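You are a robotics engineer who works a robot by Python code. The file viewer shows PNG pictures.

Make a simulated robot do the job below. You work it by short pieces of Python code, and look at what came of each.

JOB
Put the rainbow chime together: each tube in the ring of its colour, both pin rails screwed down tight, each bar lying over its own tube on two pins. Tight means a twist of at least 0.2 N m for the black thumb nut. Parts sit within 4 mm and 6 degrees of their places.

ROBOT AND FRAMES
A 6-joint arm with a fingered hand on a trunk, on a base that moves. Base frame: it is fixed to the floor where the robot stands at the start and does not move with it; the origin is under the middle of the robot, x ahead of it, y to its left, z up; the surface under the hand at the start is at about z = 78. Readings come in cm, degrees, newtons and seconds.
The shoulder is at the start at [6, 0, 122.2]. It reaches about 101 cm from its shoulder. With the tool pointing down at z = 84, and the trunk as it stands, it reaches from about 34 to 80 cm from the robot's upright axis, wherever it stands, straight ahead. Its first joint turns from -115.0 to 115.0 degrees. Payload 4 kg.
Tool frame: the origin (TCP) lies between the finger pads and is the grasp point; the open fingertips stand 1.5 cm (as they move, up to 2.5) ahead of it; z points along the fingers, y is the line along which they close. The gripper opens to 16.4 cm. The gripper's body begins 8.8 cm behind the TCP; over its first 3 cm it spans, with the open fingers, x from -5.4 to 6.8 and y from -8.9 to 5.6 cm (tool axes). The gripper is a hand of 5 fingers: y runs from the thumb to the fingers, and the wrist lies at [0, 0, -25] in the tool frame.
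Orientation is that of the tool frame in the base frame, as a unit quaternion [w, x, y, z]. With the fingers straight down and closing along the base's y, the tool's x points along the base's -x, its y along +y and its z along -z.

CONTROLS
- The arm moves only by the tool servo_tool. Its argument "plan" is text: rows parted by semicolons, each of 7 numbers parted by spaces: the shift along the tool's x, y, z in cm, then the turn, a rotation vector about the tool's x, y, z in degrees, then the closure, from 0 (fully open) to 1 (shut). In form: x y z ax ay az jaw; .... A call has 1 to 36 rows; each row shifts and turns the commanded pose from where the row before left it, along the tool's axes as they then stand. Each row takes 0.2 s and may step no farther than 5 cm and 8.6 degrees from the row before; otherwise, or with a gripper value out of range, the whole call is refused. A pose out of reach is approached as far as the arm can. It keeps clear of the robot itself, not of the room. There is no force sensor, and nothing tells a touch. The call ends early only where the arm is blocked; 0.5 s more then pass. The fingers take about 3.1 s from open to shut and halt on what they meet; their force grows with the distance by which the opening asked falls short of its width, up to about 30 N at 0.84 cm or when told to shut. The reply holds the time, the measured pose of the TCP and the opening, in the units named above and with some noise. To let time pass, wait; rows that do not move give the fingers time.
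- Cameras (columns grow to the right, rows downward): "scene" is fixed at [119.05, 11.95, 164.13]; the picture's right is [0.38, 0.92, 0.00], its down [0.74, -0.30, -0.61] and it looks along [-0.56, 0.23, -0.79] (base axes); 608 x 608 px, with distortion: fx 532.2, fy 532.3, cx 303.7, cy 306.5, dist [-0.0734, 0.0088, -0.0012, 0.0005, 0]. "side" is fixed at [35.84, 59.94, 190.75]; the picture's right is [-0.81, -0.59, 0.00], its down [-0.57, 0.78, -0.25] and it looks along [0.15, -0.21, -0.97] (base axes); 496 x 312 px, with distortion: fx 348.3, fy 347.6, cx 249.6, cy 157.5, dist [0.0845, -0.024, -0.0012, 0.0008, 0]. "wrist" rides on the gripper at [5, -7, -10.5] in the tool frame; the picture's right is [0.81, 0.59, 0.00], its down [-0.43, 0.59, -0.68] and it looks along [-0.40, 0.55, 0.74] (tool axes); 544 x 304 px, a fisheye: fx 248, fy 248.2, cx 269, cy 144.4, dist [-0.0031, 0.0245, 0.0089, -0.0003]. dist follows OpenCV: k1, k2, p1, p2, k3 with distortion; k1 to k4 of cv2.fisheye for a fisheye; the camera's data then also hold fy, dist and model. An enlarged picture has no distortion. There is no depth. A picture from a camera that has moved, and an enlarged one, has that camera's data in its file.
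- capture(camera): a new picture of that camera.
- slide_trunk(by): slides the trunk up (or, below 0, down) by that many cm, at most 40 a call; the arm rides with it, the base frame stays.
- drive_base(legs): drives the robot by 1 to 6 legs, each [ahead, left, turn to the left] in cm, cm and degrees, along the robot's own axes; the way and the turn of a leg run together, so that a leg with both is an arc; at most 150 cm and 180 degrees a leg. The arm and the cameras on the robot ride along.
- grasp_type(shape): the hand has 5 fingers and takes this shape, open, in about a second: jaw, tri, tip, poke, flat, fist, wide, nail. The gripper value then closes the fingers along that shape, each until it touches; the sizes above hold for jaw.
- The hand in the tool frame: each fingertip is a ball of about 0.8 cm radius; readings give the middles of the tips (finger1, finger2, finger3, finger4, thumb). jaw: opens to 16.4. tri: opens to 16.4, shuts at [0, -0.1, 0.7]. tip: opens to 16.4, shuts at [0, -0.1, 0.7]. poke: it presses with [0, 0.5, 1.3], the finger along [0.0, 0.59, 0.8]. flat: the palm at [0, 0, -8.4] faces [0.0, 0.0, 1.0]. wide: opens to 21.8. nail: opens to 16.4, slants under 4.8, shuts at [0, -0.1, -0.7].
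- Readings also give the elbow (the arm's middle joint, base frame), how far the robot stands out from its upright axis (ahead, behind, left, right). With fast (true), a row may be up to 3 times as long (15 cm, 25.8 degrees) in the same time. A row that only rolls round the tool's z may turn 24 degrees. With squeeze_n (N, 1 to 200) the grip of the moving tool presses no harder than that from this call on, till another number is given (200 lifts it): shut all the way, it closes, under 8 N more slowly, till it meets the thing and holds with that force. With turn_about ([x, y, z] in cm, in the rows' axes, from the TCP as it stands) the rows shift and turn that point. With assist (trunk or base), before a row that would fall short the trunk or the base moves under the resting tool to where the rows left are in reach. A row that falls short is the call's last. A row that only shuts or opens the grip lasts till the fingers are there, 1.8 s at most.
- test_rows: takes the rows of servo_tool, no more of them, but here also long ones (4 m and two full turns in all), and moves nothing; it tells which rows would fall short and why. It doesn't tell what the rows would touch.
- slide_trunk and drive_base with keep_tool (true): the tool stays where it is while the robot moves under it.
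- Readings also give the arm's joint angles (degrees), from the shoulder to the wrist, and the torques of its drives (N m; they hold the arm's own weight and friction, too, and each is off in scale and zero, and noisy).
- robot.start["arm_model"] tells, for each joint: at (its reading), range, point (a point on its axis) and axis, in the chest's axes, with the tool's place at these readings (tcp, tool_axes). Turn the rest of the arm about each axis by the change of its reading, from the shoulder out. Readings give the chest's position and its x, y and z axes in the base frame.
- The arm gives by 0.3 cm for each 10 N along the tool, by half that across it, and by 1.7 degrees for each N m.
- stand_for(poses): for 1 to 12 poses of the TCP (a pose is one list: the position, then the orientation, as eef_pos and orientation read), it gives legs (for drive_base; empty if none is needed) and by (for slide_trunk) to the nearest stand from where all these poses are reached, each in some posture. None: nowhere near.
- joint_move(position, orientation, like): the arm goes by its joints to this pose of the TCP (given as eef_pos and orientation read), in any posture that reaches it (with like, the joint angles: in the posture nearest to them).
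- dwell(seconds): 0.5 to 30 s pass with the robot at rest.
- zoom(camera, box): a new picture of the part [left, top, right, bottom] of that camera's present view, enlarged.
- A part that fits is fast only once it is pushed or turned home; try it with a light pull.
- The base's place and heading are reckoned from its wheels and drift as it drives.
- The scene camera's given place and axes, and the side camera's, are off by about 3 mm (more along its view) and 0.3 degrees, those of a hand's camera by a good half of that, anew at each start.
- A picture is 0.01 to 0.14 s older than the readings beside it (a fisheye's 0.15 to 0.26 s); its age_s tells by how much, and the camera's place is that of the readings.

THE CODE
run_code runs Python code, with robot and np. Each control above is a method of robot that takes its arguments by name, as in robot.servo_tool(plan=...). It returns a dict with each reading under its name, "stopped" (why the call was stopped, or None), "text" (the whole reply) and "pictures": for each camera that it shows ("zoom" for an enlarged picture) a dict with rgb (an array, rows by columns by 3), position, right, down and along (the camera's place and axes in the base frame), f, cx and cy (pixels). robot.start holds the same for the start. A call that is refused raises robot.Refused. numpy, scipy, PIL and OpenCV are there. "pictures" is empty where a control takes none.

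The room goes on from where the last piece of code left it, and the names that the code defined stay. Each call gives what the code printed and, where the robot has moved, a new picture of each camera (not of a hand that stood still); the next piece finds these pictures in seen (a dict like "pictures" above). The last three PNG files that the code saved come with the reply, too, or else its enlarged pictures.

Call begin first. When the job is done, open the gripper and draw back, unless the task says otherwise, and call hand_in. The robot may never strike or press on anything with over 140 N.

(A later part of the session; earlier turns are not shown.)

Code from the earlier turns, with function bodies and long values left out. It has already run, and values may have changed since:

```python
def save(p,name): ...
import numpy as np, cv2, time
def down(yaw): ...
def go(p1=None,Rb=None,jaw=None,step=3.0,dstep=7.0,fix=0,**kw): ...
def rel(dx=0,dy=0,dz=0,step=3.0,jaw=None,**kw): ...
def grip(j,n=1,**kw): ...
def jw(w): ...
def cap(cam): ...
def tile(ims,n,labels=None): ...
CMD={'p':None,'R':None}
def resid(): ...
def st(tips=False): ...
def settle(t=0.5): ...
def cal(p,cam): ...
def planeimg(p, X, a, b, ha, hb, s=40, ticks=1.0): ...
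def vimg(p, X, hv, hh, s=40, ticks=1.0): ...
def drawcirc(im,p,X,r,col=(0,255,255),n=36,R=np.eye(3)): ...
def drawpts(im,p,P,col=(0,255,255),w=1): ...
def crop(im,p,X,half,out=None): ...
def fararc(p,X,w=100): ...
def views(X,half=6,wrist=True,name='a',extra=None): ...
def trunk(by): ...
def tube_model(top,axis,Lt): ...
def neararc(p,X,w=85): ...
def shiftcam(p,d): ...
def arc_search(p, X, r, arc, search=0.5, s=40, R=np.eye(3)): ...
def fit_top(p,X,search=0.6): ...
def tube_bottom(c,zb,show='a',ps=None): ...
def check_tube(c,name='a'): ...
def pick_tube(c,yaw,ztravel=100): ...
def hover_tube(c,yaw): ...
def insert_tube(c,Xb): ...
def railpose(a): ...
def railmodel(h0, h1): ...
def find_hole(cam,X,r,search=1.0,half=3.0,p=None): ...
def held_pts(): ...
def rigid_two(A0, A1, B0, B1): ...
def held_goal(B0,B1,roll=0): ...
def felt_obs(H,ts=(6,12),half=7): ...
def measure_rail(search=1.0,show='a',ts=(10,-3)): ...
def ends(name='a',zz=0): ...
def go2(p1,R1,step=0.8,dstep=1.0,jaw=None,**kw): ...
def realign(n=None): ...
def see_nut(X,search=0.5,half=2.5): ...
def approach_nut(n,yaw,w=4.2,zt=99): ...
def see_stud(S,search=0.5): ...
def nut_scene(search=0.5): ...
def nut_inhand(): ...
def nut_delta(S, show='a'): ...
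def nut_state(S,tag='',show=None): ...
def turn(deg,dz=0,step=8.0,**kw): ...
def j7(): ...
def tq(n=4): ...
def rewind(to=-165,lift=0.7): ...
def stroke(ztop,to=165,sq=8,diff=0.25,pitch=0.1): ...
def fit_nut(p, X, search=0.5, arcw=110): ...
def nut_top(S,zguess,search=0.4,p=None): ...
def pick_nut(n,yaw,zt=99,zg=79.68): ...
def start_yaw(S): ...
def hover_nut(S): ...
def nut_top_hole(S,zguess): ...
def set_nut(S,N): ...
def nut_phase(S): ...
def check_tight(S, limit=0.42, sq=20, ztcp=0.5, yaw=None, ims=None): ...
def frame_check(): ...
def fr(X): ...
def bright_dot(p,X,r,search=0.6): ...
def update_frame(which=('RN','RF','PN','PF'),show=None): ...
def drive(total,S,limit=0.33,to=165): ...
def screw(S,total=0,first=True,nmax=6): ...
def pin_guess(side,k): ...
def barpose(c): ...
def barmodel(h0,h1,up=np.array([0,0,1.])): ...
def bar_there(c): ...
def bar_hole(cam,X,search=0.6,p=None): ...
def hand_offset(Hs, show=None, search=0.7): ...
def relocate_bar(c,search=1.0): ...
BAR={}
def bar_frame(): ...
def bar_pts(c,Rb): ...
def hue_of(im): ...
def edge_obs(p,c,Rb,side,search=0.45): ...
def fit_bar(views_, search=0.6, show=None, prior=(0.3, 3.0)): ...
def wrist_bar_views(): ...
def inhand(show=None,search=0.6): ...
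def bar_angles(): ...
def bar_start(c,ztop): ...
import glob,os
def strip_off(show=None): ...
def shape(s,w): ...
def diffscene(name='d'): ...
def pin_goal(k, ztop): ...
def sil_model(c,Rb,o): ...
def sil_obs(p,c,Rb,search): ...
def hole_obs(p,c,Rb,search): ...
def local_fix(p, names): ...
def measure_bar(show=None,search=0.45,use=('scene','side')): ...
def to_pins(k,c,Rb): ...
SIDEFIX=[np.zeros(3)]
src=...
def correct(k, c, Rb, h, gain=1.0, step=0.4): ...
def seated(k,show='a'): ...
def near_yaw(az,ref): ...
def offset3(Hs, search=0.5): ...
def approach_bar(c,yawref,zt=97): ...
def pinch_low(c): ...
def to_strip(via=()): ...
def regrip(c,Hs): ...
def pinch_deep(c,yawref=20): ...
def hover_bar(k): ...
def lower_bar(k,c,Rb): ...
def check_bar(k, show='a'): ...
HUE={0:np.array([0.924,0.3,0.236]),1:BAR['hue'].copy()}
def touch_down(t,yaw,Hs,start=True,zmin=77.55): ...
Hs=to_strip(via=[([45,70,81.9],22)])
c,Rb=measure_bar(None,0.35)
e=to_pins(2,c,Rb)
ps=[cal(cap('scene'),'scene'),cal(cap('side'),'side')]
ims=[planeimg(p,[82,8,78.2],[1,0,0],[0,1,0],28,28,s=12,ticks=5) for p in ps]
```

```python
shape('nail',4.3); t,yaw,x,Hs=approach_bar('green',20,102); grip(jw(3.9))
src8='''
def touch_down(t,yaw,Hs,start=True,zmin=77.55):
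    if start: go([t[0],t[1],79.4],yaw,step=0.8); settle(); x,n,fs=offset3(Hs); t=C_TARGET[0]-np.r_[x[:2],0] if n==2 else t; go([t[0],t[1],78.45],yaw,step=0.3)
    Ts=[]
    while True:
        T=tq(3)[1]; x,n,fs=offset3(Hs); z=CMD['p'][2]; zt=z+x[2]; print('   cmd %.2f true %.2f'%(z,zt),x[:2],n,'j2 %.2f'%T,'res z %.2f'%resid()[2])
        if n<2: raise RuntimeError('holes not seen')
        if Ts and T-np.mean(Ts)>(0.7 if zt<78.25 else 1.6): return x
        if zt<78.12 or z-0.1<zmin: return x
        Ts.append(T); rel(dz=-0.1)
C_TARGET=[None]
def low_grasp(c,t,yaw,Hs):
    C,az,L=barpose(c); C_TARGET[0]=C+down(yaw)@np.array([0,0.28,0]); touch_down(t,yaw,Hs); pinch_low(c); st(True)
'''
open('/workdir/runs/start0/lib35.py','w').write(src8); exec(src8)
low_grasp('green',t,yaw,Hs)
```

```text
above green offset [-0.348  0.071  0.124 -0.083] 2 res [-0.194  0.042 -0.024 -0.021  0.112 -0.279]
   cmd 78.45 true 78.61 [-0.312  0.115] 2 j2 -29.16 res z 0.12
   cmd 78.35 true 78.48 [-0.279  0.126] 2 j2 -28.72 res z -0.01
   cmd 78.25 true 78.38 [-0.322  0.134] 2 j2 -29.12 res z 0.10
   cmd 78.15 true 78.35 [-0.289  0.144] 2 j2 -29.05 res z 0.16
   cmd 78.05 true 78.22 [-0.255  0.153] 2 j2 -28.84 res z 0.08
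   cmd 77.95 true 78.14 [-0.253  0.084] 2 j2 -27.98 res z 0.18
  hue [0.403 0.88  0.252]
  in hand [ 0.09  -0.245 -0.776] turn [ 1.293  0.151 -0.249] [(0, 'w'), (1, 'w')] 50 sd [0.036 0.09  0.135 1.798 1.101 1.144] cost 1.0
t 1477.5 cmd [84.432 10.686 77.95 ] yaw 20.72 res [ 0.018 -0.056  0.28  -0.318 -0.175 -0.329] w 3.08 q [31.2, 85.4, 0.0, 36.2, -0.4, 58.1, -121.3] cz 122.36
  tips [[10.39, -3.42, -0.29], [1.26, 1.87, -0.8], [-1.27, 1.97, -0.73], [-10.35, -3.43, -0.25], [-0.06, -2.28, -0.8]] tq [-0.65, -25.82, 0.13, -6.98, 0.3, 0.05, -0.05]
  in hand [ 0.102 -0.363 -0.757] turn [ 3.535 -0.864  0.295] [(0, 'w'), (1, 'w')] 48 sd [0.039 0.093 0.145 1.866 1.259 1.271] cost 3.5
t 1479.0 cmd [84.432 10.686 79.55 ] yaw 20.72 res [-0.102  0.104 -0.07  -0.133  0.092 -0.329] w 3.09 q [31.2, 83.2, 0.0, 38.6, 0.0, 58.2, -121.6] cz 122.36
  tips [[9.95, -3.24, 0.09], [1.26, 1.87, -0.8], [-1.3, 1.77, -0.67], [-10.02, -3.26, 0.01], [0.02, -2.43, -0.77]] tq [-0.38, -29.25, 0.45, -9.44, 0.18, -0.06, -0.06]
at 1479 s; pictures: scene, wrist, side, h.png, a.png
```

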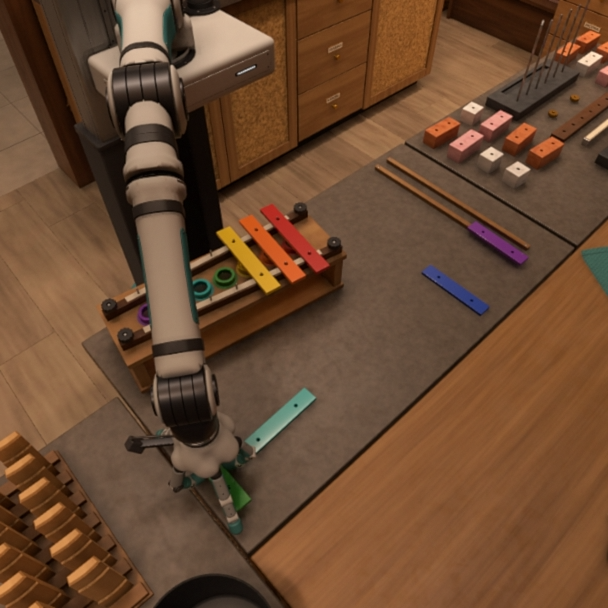

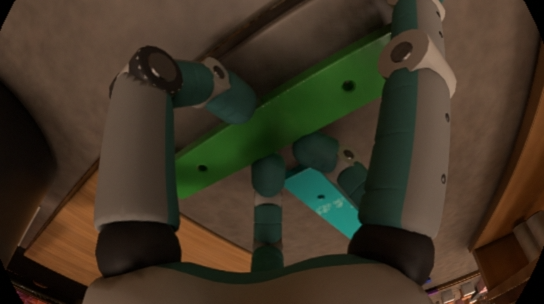

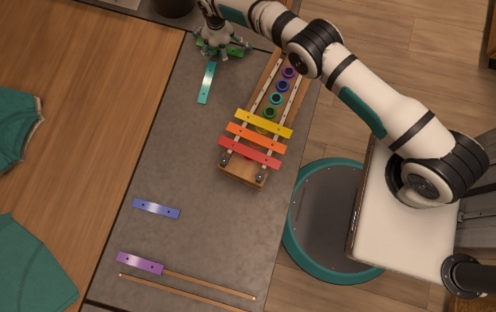

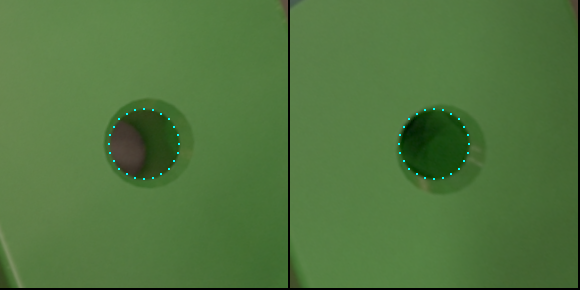

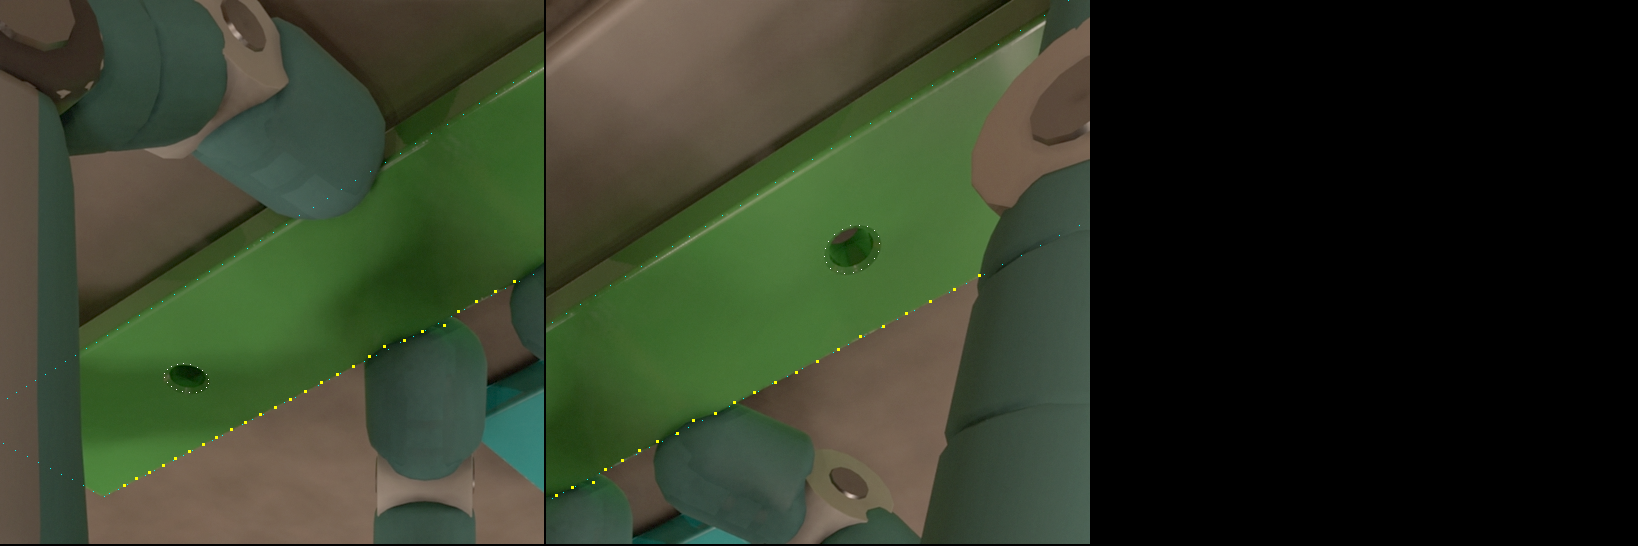

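```python
go([CMD['p'][0],CMD['p'][1],81.5],step=0.8)
Hs=to_strip(via=[([81,36,81.5],20.5),([75,54,81.5],20.5),([63,65,81.5],20.3),([46,69,81.9],20.2)]); regrip('green',Hs); HUE[3]=BAR['hue'].copy(); st(True)
```

```text
in hand [ 0.102 -0.427 -0.688] turn [ 5.143 -2.606 -0.288] [(0, 'w'), (1, 'w')] 46 sd [0.04  0.088 0.138 1.689 1.343 1.219] cost 3.6
  in hand [ 0.084 -0.419 -0.687] turn [ 5.571 -2.655  0.273] [(0, 'w'), (1, 'w')] 45 sd [0.038 0.081 0.126 1.605 1.232 1.095] cost 2.4
  in hand [ 0.068 -0.389 -0.666] turn [ 6.235 -2.676  0.622] [(0, 'w'), (1, 'w')] 45 sd [0.038 0.082 0.128 1.598 1.258 1.117] cost 2.3
  in hand [ 0.067 -0.394 -0.678] turn [ 6.06  -2.533  0.439] [(0, 'w'), (1, 'w')] 45 sd [0.037 0.081 0.125 1.575 1.234 1.079] cost 3.0
  in hand [ 0.087 -0.416 -0.707] turn [ 5.7   -2.148 -0.496] [(0, 'w'), (1, 'w')] 44 sd [0.037 0.085 0.132 1.618 1.267 1.093] cost 4.0
  in hand [ 0.078 -0.402 -0.662] turn [ 5.665 -0.886 -0.371] [(0, 'w'), (1, 'w')] 48 sd [0.036 0.088 0.134 1.62  1.219 1.099] cost 3.5
t 1497.7 cmd [37.501 75.344 79.453] yaw 20.20 res [ 0.019  0.236  0.087 -0.06   0.338 -0.051] w 3.13 q [-44.6, 58.5, 0.0, 90.8, 0.5, 30.8, -45.8] cz 122.33
  tips [[9.95, -3.24, 0.09], [1.45, 1.85, -0.83], [-1.34, 1.81, -0.71], [-10.02, -3.26, 0.01], [0.02, -2.43, -0.77]] tq [0.03, -24.49, 0.54, -5.75, 0.18, 0.03, -0.03]
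  in hand [ 0.083 -0.445 -0.569] turn [ 2.352  0.893 -0.539] [(0, 'w'), (1, 'w')] 50 sd [0.036 0.102 0.164 2.185 1.281 1.226] cost 1.1
  on the strip [(array([-0.028, -0.04 ,  0.   ]), 0.99), (array([-0.127,  0.124,  0.   ]), 1.26)]
  off the strip line 0.04 yaw 19.6
  offset [-0.057 -0.017  0.314 -0.33 ] 2
  offset [-0.101 -0.013  0.309 -0.529] 2
  hue [0.427 0.857 0.288]
  in hand [ 0.054 -0.376  0.155] turn [ 0.87  -0.56   0.021] [(0, 'w'), (1, 'w')] 53 sd [0.034 0.085 0.138 1.826 1.209 1.08 ] cost 0.9
t 1515.4 cmd [37.55  75.383 80.071] yaw 19.78 res [-0.09   0.367  0.049 -0.265  0.187 -0.199] w 2.97 q [-44.6, 57.7, 0.0, 91.1, 0.4, 31.3, -45.3] cz 122.33
  tips [[8.95, -2.89, 0.43], [1.31, 1.91, 0.58], [-1.36, 1.83, 0.58], [-8.91, -2.86, 0.54], [-0.04, -2.19, 0.74]] tq [-0.73, -24.36, 0.38, -5.99, 0.18, 0.09, -0.04]
  in hand [ 0.064 -0.257  0.094] turn [-0.165 -0.461 -0.136] [(0, 'w'), (1, 'w')] 49 sd [0.034 0.086 0.137 1.836 1.205 1.056] cost 0.5
t 1517.3 cmd [37.55  75.383 81.671] yaw 19.78 res [-0.01   0.357 -0.011 -0.265  0.187 -0.199] w 2.97 q [-44.6, 55.6, 0.0, 92.1, 0.4, 32.4, -45.3] cz 122.33
  tips [[8.95, -2.89, 0.43], [1.38, 1.83, 0.51], [-1.36, 1.83, 0.58], [-8.91, -2.86, 0.54], [-0.04, -2.19, 0.74]] tq [-0.29, -24.83, 0.3, -6.53, 0.19, 0.06, -0.06]
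at 1517 s; pictures: scene, wrist, side, a.png
```

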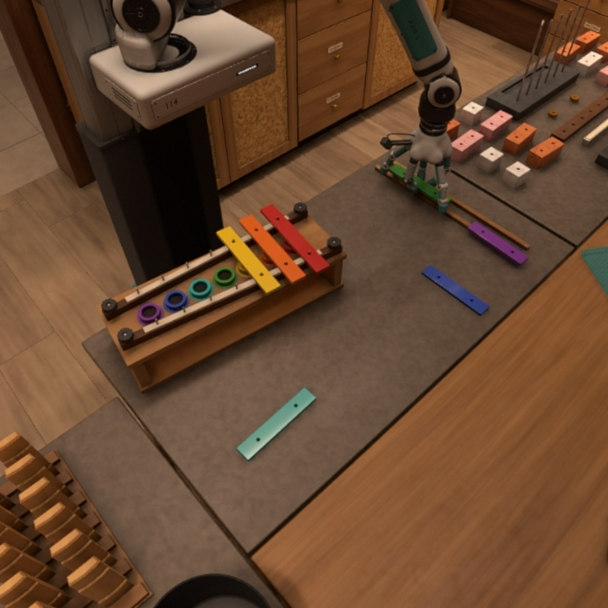

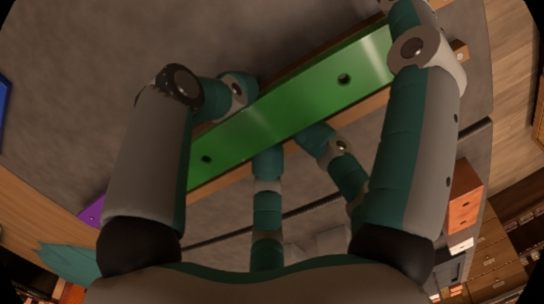

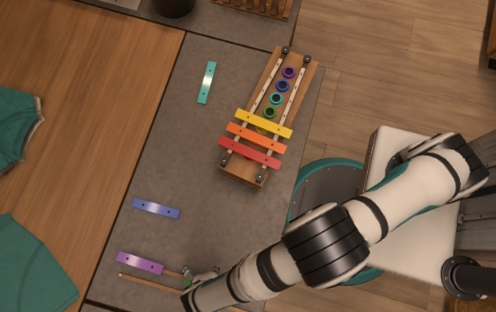

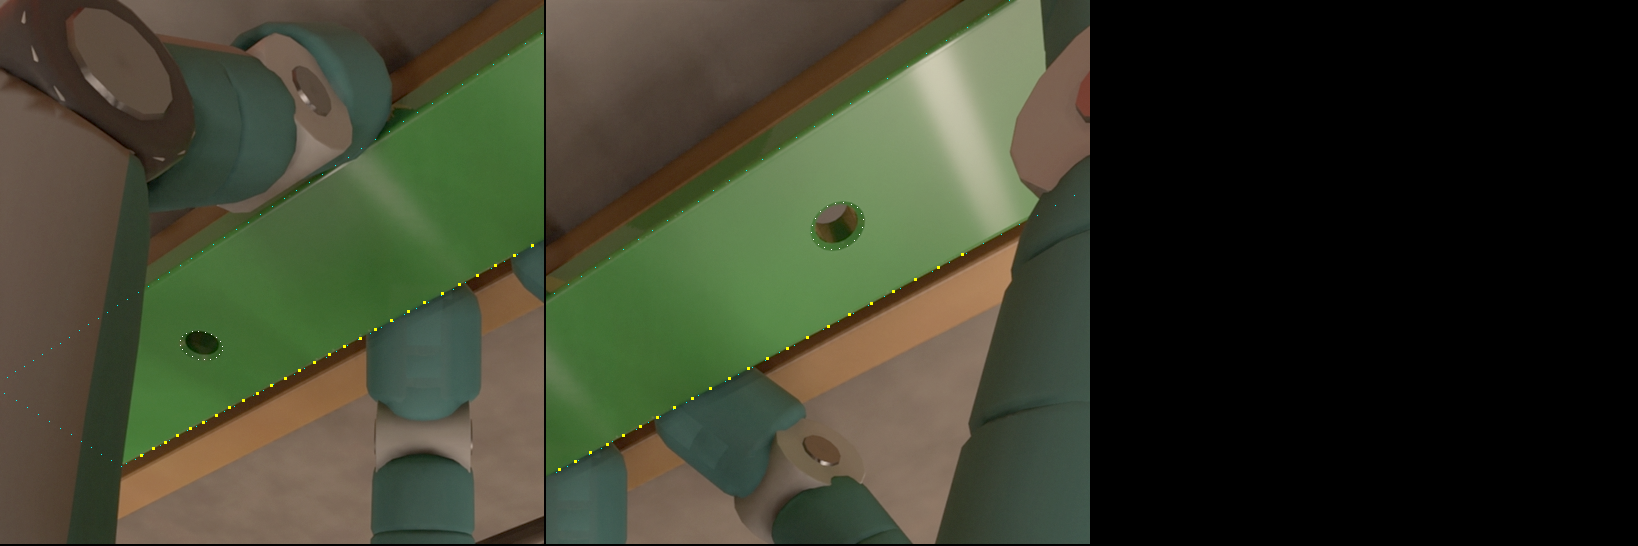

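```python
c,Rb=hover_bar(3); os.remove('b.png') if os.path.exists('b.png') else None
```

```text
in hand [ 0.045 -0.242  0.114] turn [0.866 0.369 0.068] [(0, 'w'), (1, 'w')] 47 sd [0.029 0.089 0.139 1.759 1.276 1.084] cost 0.7
   RN [-0.003 -0.002]
   RF [0.004 0.013]
   PN [-0.007 -0.014]
   PF [0.003 0.003]
frame turned -0.59, middle moved [-0.122 -0.045  0.   ] misfit 0.01419193536555241
t 1526.5 cmd [54.328 23.446 94.014] yaw 11.82 res [-0.048  0.114  0.076 -0.075  0.361 -0.339] w 2.99 q [21.7, 24.3, 0.0, 127.4, 0.2, 28.2, -103.2] cz 122.33
  tips [[8.95, -2.89, 0.43], [1.37, 1.8, 0.6], [-1.38, 1.75, 0.62], [-8.91, -2.86, 0.54], [-0.03, -2.38, 0.72]] tq [-0.26, -16.15, 0.08, -5.82, 0.19, -0.01, -0.01]
  seen [('sc', 22, [1]), ('sc', 23, [1]), ('si', 32, [1]), ('si', 20, [1]), ('w', 32, [0]), ('w', 28, [1])] cost 6.4 sd [0.01 0.02 0.03 0.01 0.01 0.02]
  in hand [ 0.053 -0.291  0.113] [-0.568 -0.95  -0.234] hand off [-0.048  0.185  0.046  0.025  0.201 -0.384] res [-0.048  0.114  0.076 -0.075  0.361 -0.339]
  mouths against the pin tips: far [-0.074  0.131  1.408] near [0.004 0.162 1.218] roll -0.6
  seen [('sc', 21, []), ('sc', 21, []), ('si', 32, [1]), ('si', 20, [1]), ('w', 32, [0]), ('w', 28, [1])] cost 6.1 sd [0.01 0.02 0.03 0.02 0.03 0.06]
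  in hand [ 0.063 -0.287  0.108] [-0.693 -1.124 -0.135] hand off [-0.009  0.239  0.05   0.017 -0.088  0.112] res [ 0.05   0.247  0.14  -0.157  0.03   0.033]
  mouths against the pin tips: far [-0.009  0.082  0.449] near [0.084 0.034 0.37 ] roll -0.7
at 1528 s; pictures: scene, wrist, side, a.png
```

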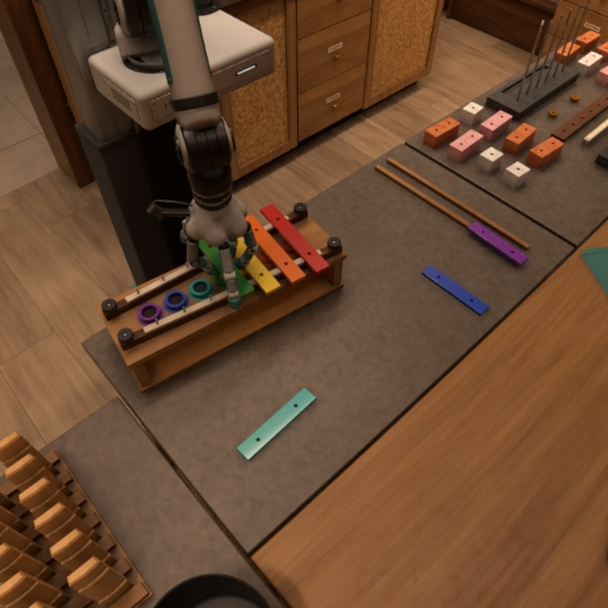

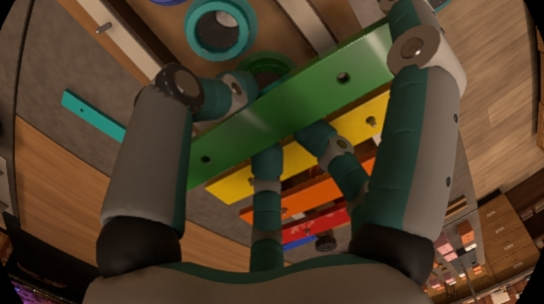

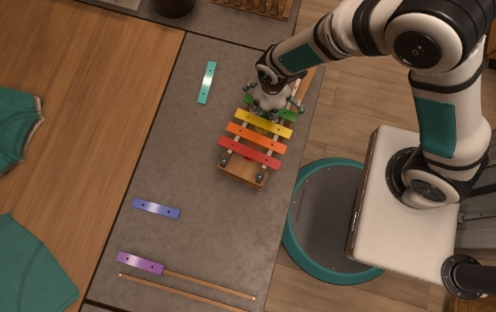

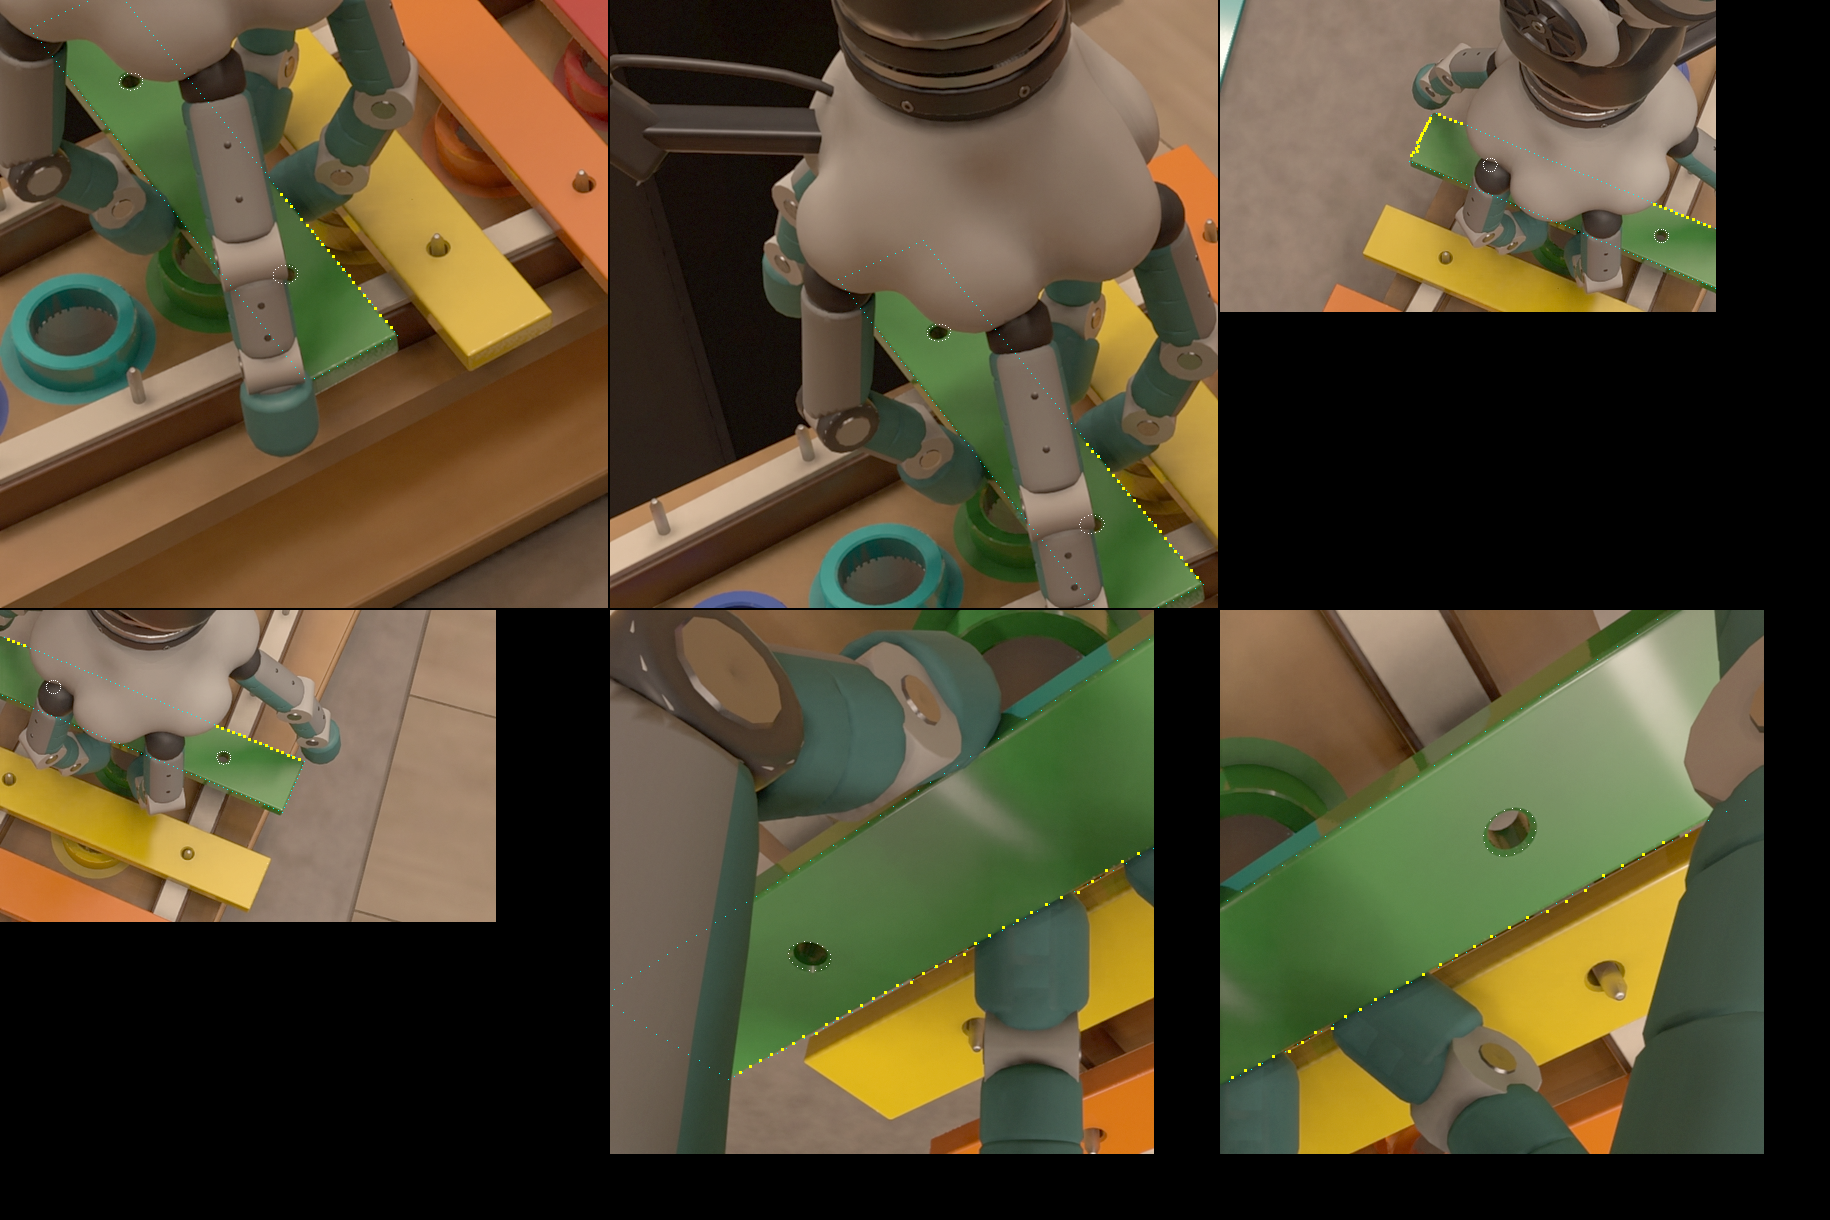

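```python
src=src.replace("    V+=wrist_bar_views()\n","""    V+=wrist_bar_views()
    for p in V:
        P=c0+(d0 if p['cam']!='w' else 0)+np.linspace(-1,1,60)[:,None,None]*BAR['L']*0.85*R0_[:,0]+np.array([-.7,0,.7])[None,:,None]*R0_[:,1]
        v,ok=sample(p,P); v=v[ok]; h=hue_of(v); m=np.linalg.norm(h-BAR['hue'],axis=1)<0.36
        if m.sum()>10: m&=v.sum(1)>=np.median(v[m].sum(1)); p['hue']=hue_of(np.median(h[m],0))
""")
open('/workdir/runs/start0/lib28.py','w').write(src); sf=SIDEFIX[0].copy(); exec(src); SIDEFIX[0]=np.array([0.025,-0.01,0])
c,Rb=measure_bar(None,0.35); e=to_pins(3,c,Rb)
assert max(np.hypot(*v[:2]) for v in e)<0.17
lower_bar(3,c,Rb); go([CMD['p'][0],CMD['p'][1],101]); go([72,5,101],20); settle(); check_bar(3)
```

```text
seen [('sc', 21, []), ('sc', 21, []), ('si', 33, [1]), ('si', 20, [1]), ('w', 31, [0]), ('w', 17, [1])] cost 6.3 sd [0.01 0.02 0.03 0.02 0.03 0.06]
  in hand [ 0.064 -0.287  0.106] [-0.64  -1.138 -0.136] hand off [-0.029  0.236  0.043  0.008 -0.098  0.117] res [ 0.05   0.247  0.14  -0.157  0.03   0.033]
  mouths against the pin tips: far [-0.029  0.078  0.445] near [0.064 0.03  0.363] roll -0.6
  seen [('sc', 22, []), ('sc', 22, []), ('si', 34, [1]), ('si', 37, [1]), ('w', 24, [0]), ('w', 20, [1])] cost 15.3 sd [0.01 0.02 0.03 0.02 0.03 0.07]
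  in hand [ 0.074 -0.217  0.224] [ 0.152 -3.413 -0.646] hand off [-0.086  0.206 -0.063  0.042 -0.116  0.167] res [-0.032  0.22   0.035  0.118  0.043 -0.022]
  mouths against the pin tips: far [-0.103  0.07  -0.531] near [ 0.003 -0.005 -0.914] roll 0.1
t 1530.9 cmd [54.372 23.25  92.195] yaw 11.50 res [-0.032  0.22   0.035  0.118  0.043 -0.022] w 2.7 q [21.8, 27.6, 0.0, 126.1, -0.3, 27.4, -103.0] cz 122.33
  tips [[8.95, -2.89, 0.43], [1.25, 1.59, 0.51], [-1.03, 1.49, 0.58], [-8.91, -2.86, 0.54], [0.01, -1.87, 0.6]] tq [0.1, -17.04, 0.74, -4.76, 0.13, 0.27, -0.09]
t 1532.1 cmd [54.402 23.231 92.038] yaw 11.50 res [ 0.028  0.209 -0.058  0.118  0.043 -0.022] w 2.64 q [21.9, 27.8, 0.0, 126.0, -0.3, 27.4, -103.0] cz 122.33
  tips [[8.95, -2.89, 0.43], [1.3, 1.59, 0.57], [-1.25, 1.61, 0.6], [-8.91, -2.86, 0.54], [0.01, -1.87, 0.6]] tq [0.01, -17.15, 0.4, -4.66, 0.13, 0.23, -0.14]
t 1534.1 cmd [54.402 23.231 92.038] yaw 11.50 res [-0.002  0.199 -0.028  0.004  0.032 -0.021] w 3.85 q [21.8, 27.8, 0.0, 126.0, -0.3, 27.4, -103.0] cz 122.33
  tips [[10.54, -3.46, -0.52], [1.66, 2.15, 0.59], [-1.57, 2.24, 0.58], [-10.98, -3.47, -0.77], [0.05, -2.65, 0.67]] tq [-0.31, -16.5, 0.46, -5.04, 0.15, 0.05, -0.06]
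   green lies off its place by [-0.082 -0.055 -0.087] turned [0.037 0.132 0.191] [61, 72, 67, 56]
at 1541 s; pictures: scene, wrist, side, b.png, a.png
```

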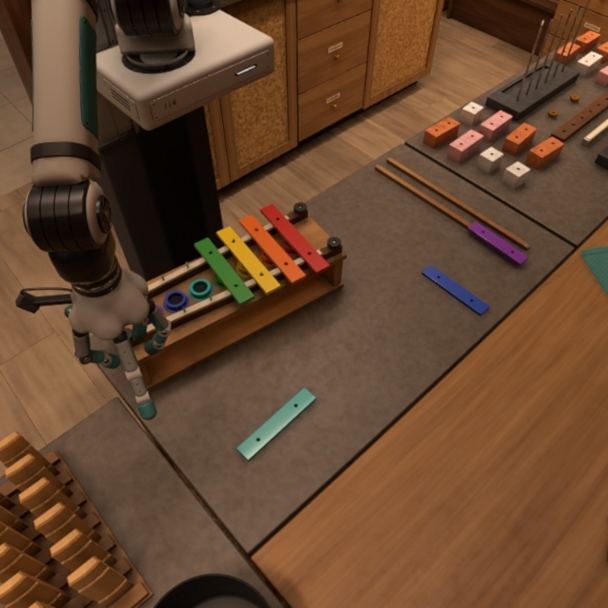

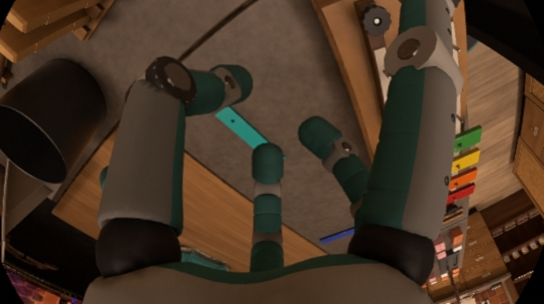

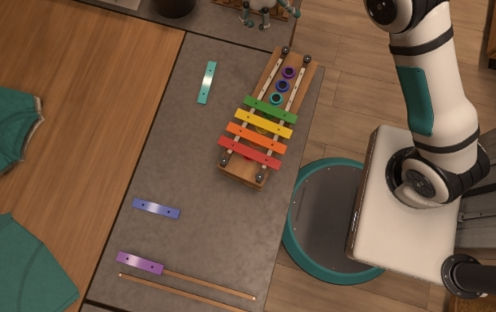

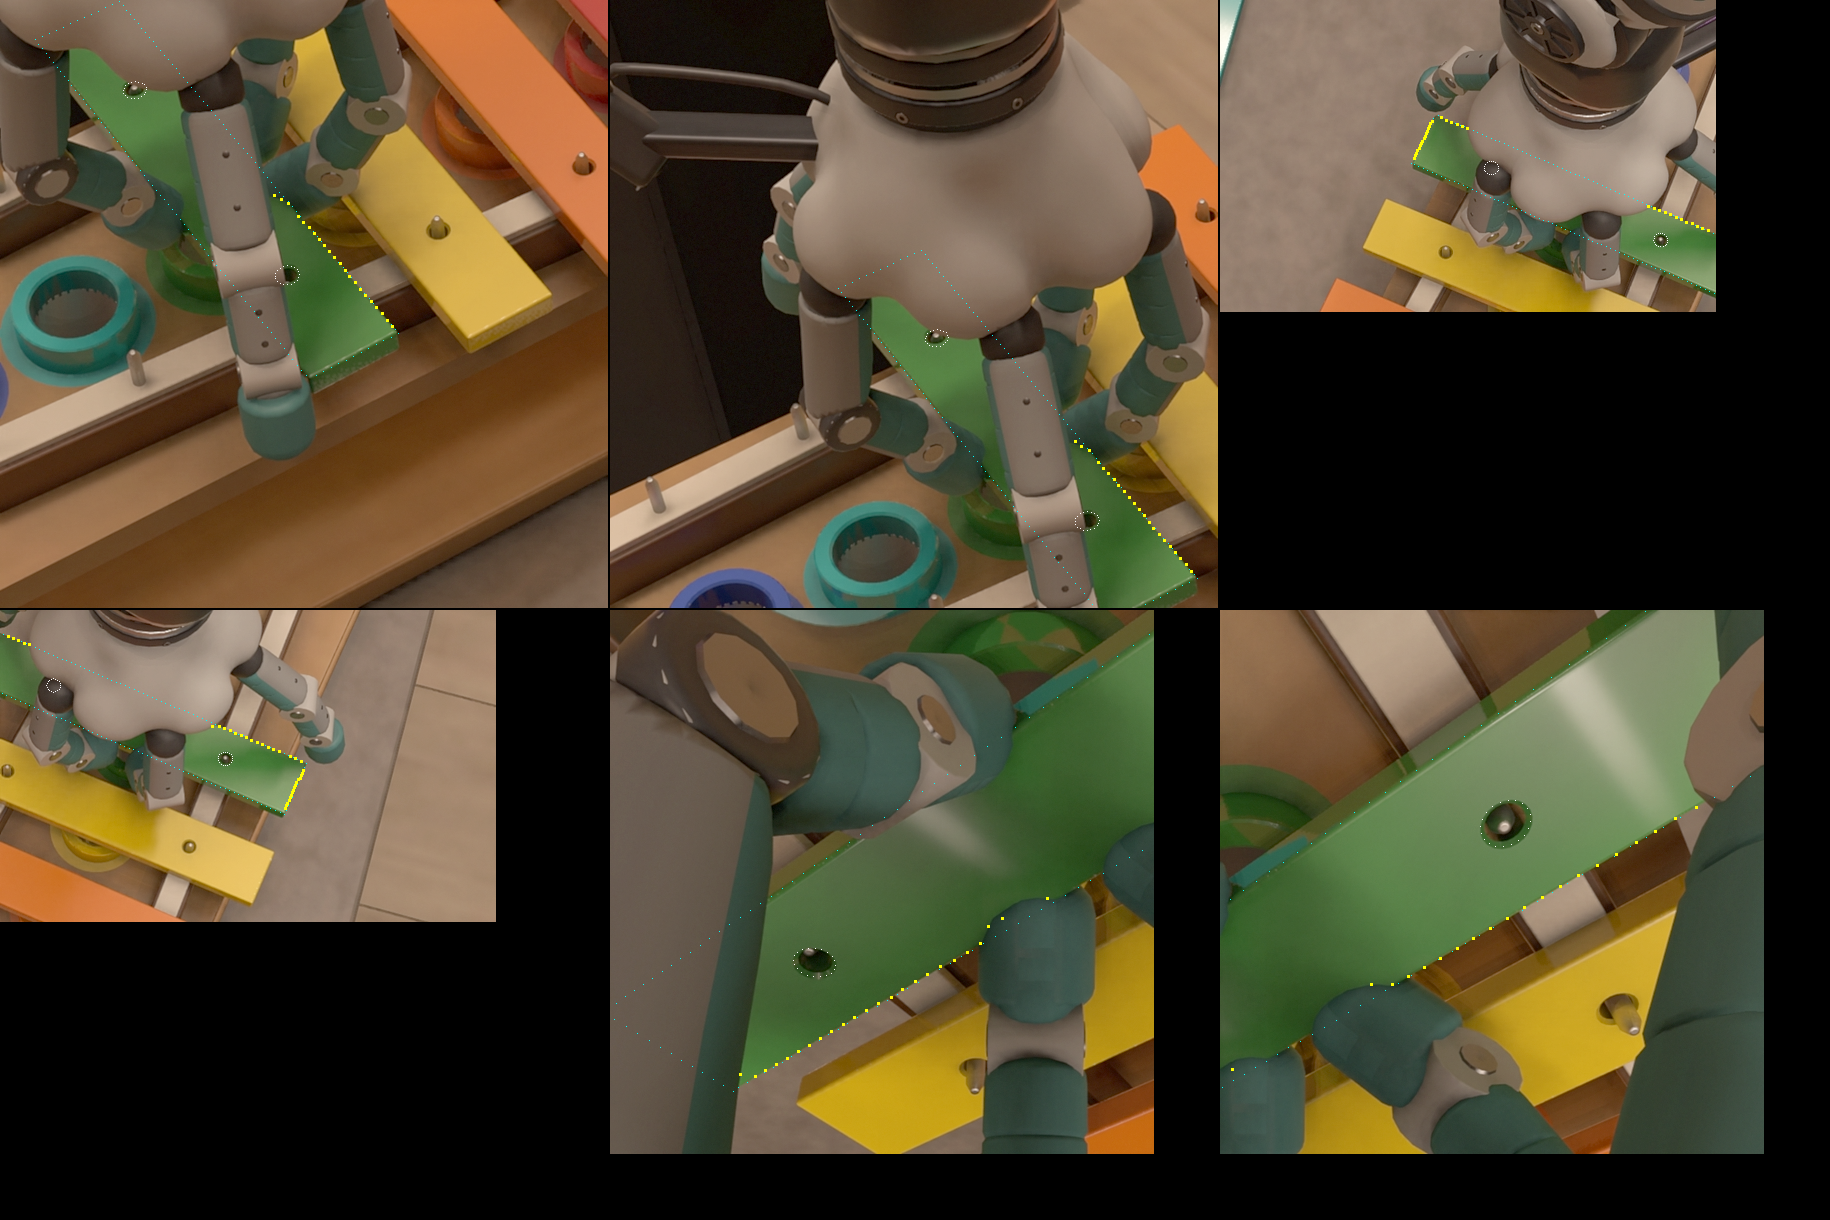

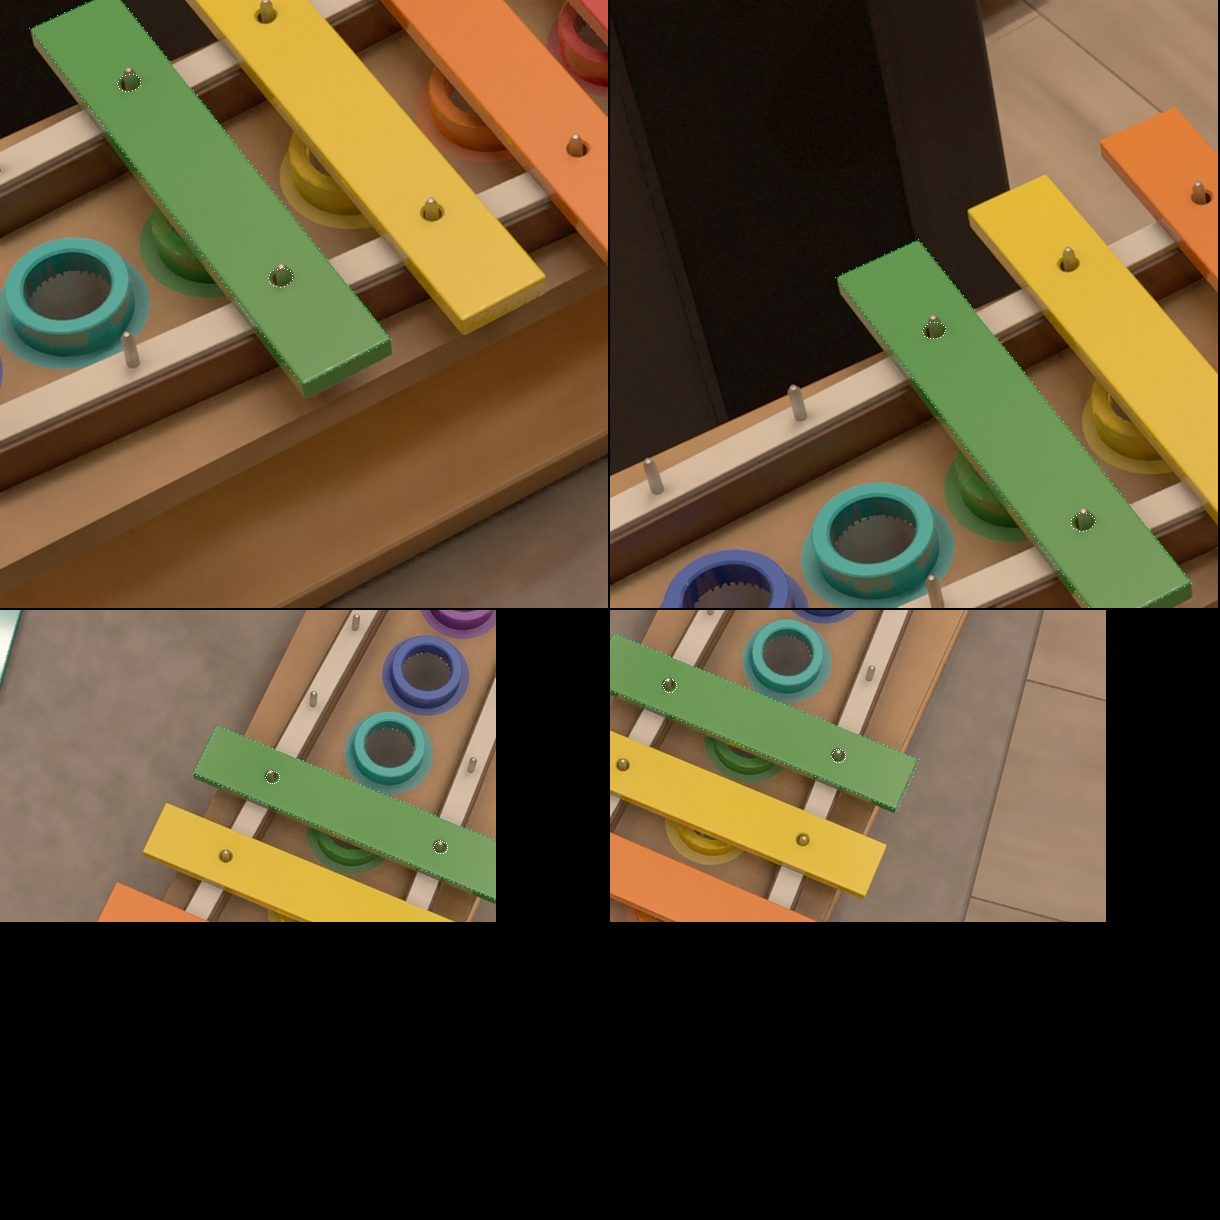

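```python
go([76,22,102],-30); shape('nail',4.3); print(bar_there('teal')); t,yaw,x,Hs=approach_bar('teal',-60,102); grip(jw(3.9)); low_grasp('teal',t,yaw,Hs)
```

```text
[[-0.02  -0.001  0.   ]
 [ 0.015 -0.011  0.   ]]
  above teal offset [-0.102  0.217  0.025  0.113] 2 res [-0.088  0.247  0.056 -0.35   0.094  0.027]
   cmd 78.45 true 78.47 [-0.051  0.18 ] 2 j2 -27.71 res z 0.03
   cmd 78.35 true 78.35 [-0.055  0.236] 2 j2 -27.71 res z -0.03
   cmd 78.25 true 78.24 [-0.092  0.2  ] 2 j2 -27.49 res z -0.16
   cmd 78.15 true 78.14 [-0.124  0.163] 2 j2 -27.69 res z -0.10
   cmd 78.05 true 78.14 [-0.135  0.184] 2 j2 -26.68 res z -0.03
  hue [0.255 0.733 0.631]
  in hand [-0.026 -0.319 -0.731] turn [0.957 0.135 0.195] [(0, 'w'), (1, 'w')] 47 sd [0.092 0.033 0.134 1.09  1.758 1.124] cost 0.4
t 1567.4 cmd [80.863 23.287 78.05 ] yaw -66.94 res [-0.173  0.193  0.15  -0.256  0.444  0.095] w 3.04 q [21.1, 74.3, 0.0, 58.7, -0.4, 47.4, -23.9] cz 122.25
  tips [[10.4, -3.39, -0.25], [1.25, 1.93, -0.86], [-1.14, 1.88, -0.77], [-10.43, -3.46, -0.34], [0.04, -2.31, -0.8]] tq [-0.71, -24.28, 0.38, -6.93, 0.11, -0.39, -0.06]
  in hand [-0.02  -0.36  -0.718] turn [3.446 0.135 0.346] [(0, 'w'), (1, 'w')] 39 sd [0.099 0.034 0.151 1.178 1.988 1.264] cost 2.6
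t 1568.9 cmd [80.863 23.287 79.65 ] yaw -66.94 res [-0.213  0.023  0.08  -0.35   0.094  0.032] w 3.07 q [21.2, 72.1, 0.0, 60.8, -0.3, 47.0, -24.0] cz 122.31
  tips [[9.54, -3.09, 0.27], [1.32, 1.82, -0.8], [-1.27, 1.75, -0.72], [-10.01, -3.12, -0.05], [0.04, -2.44, -0.77]] tq [-0.23, -28.02, 0.67, -8.31, 0.22, 0.05, -0.06]
at 1569 s; pictures: scene, wrist, side, h.png, a.png
```

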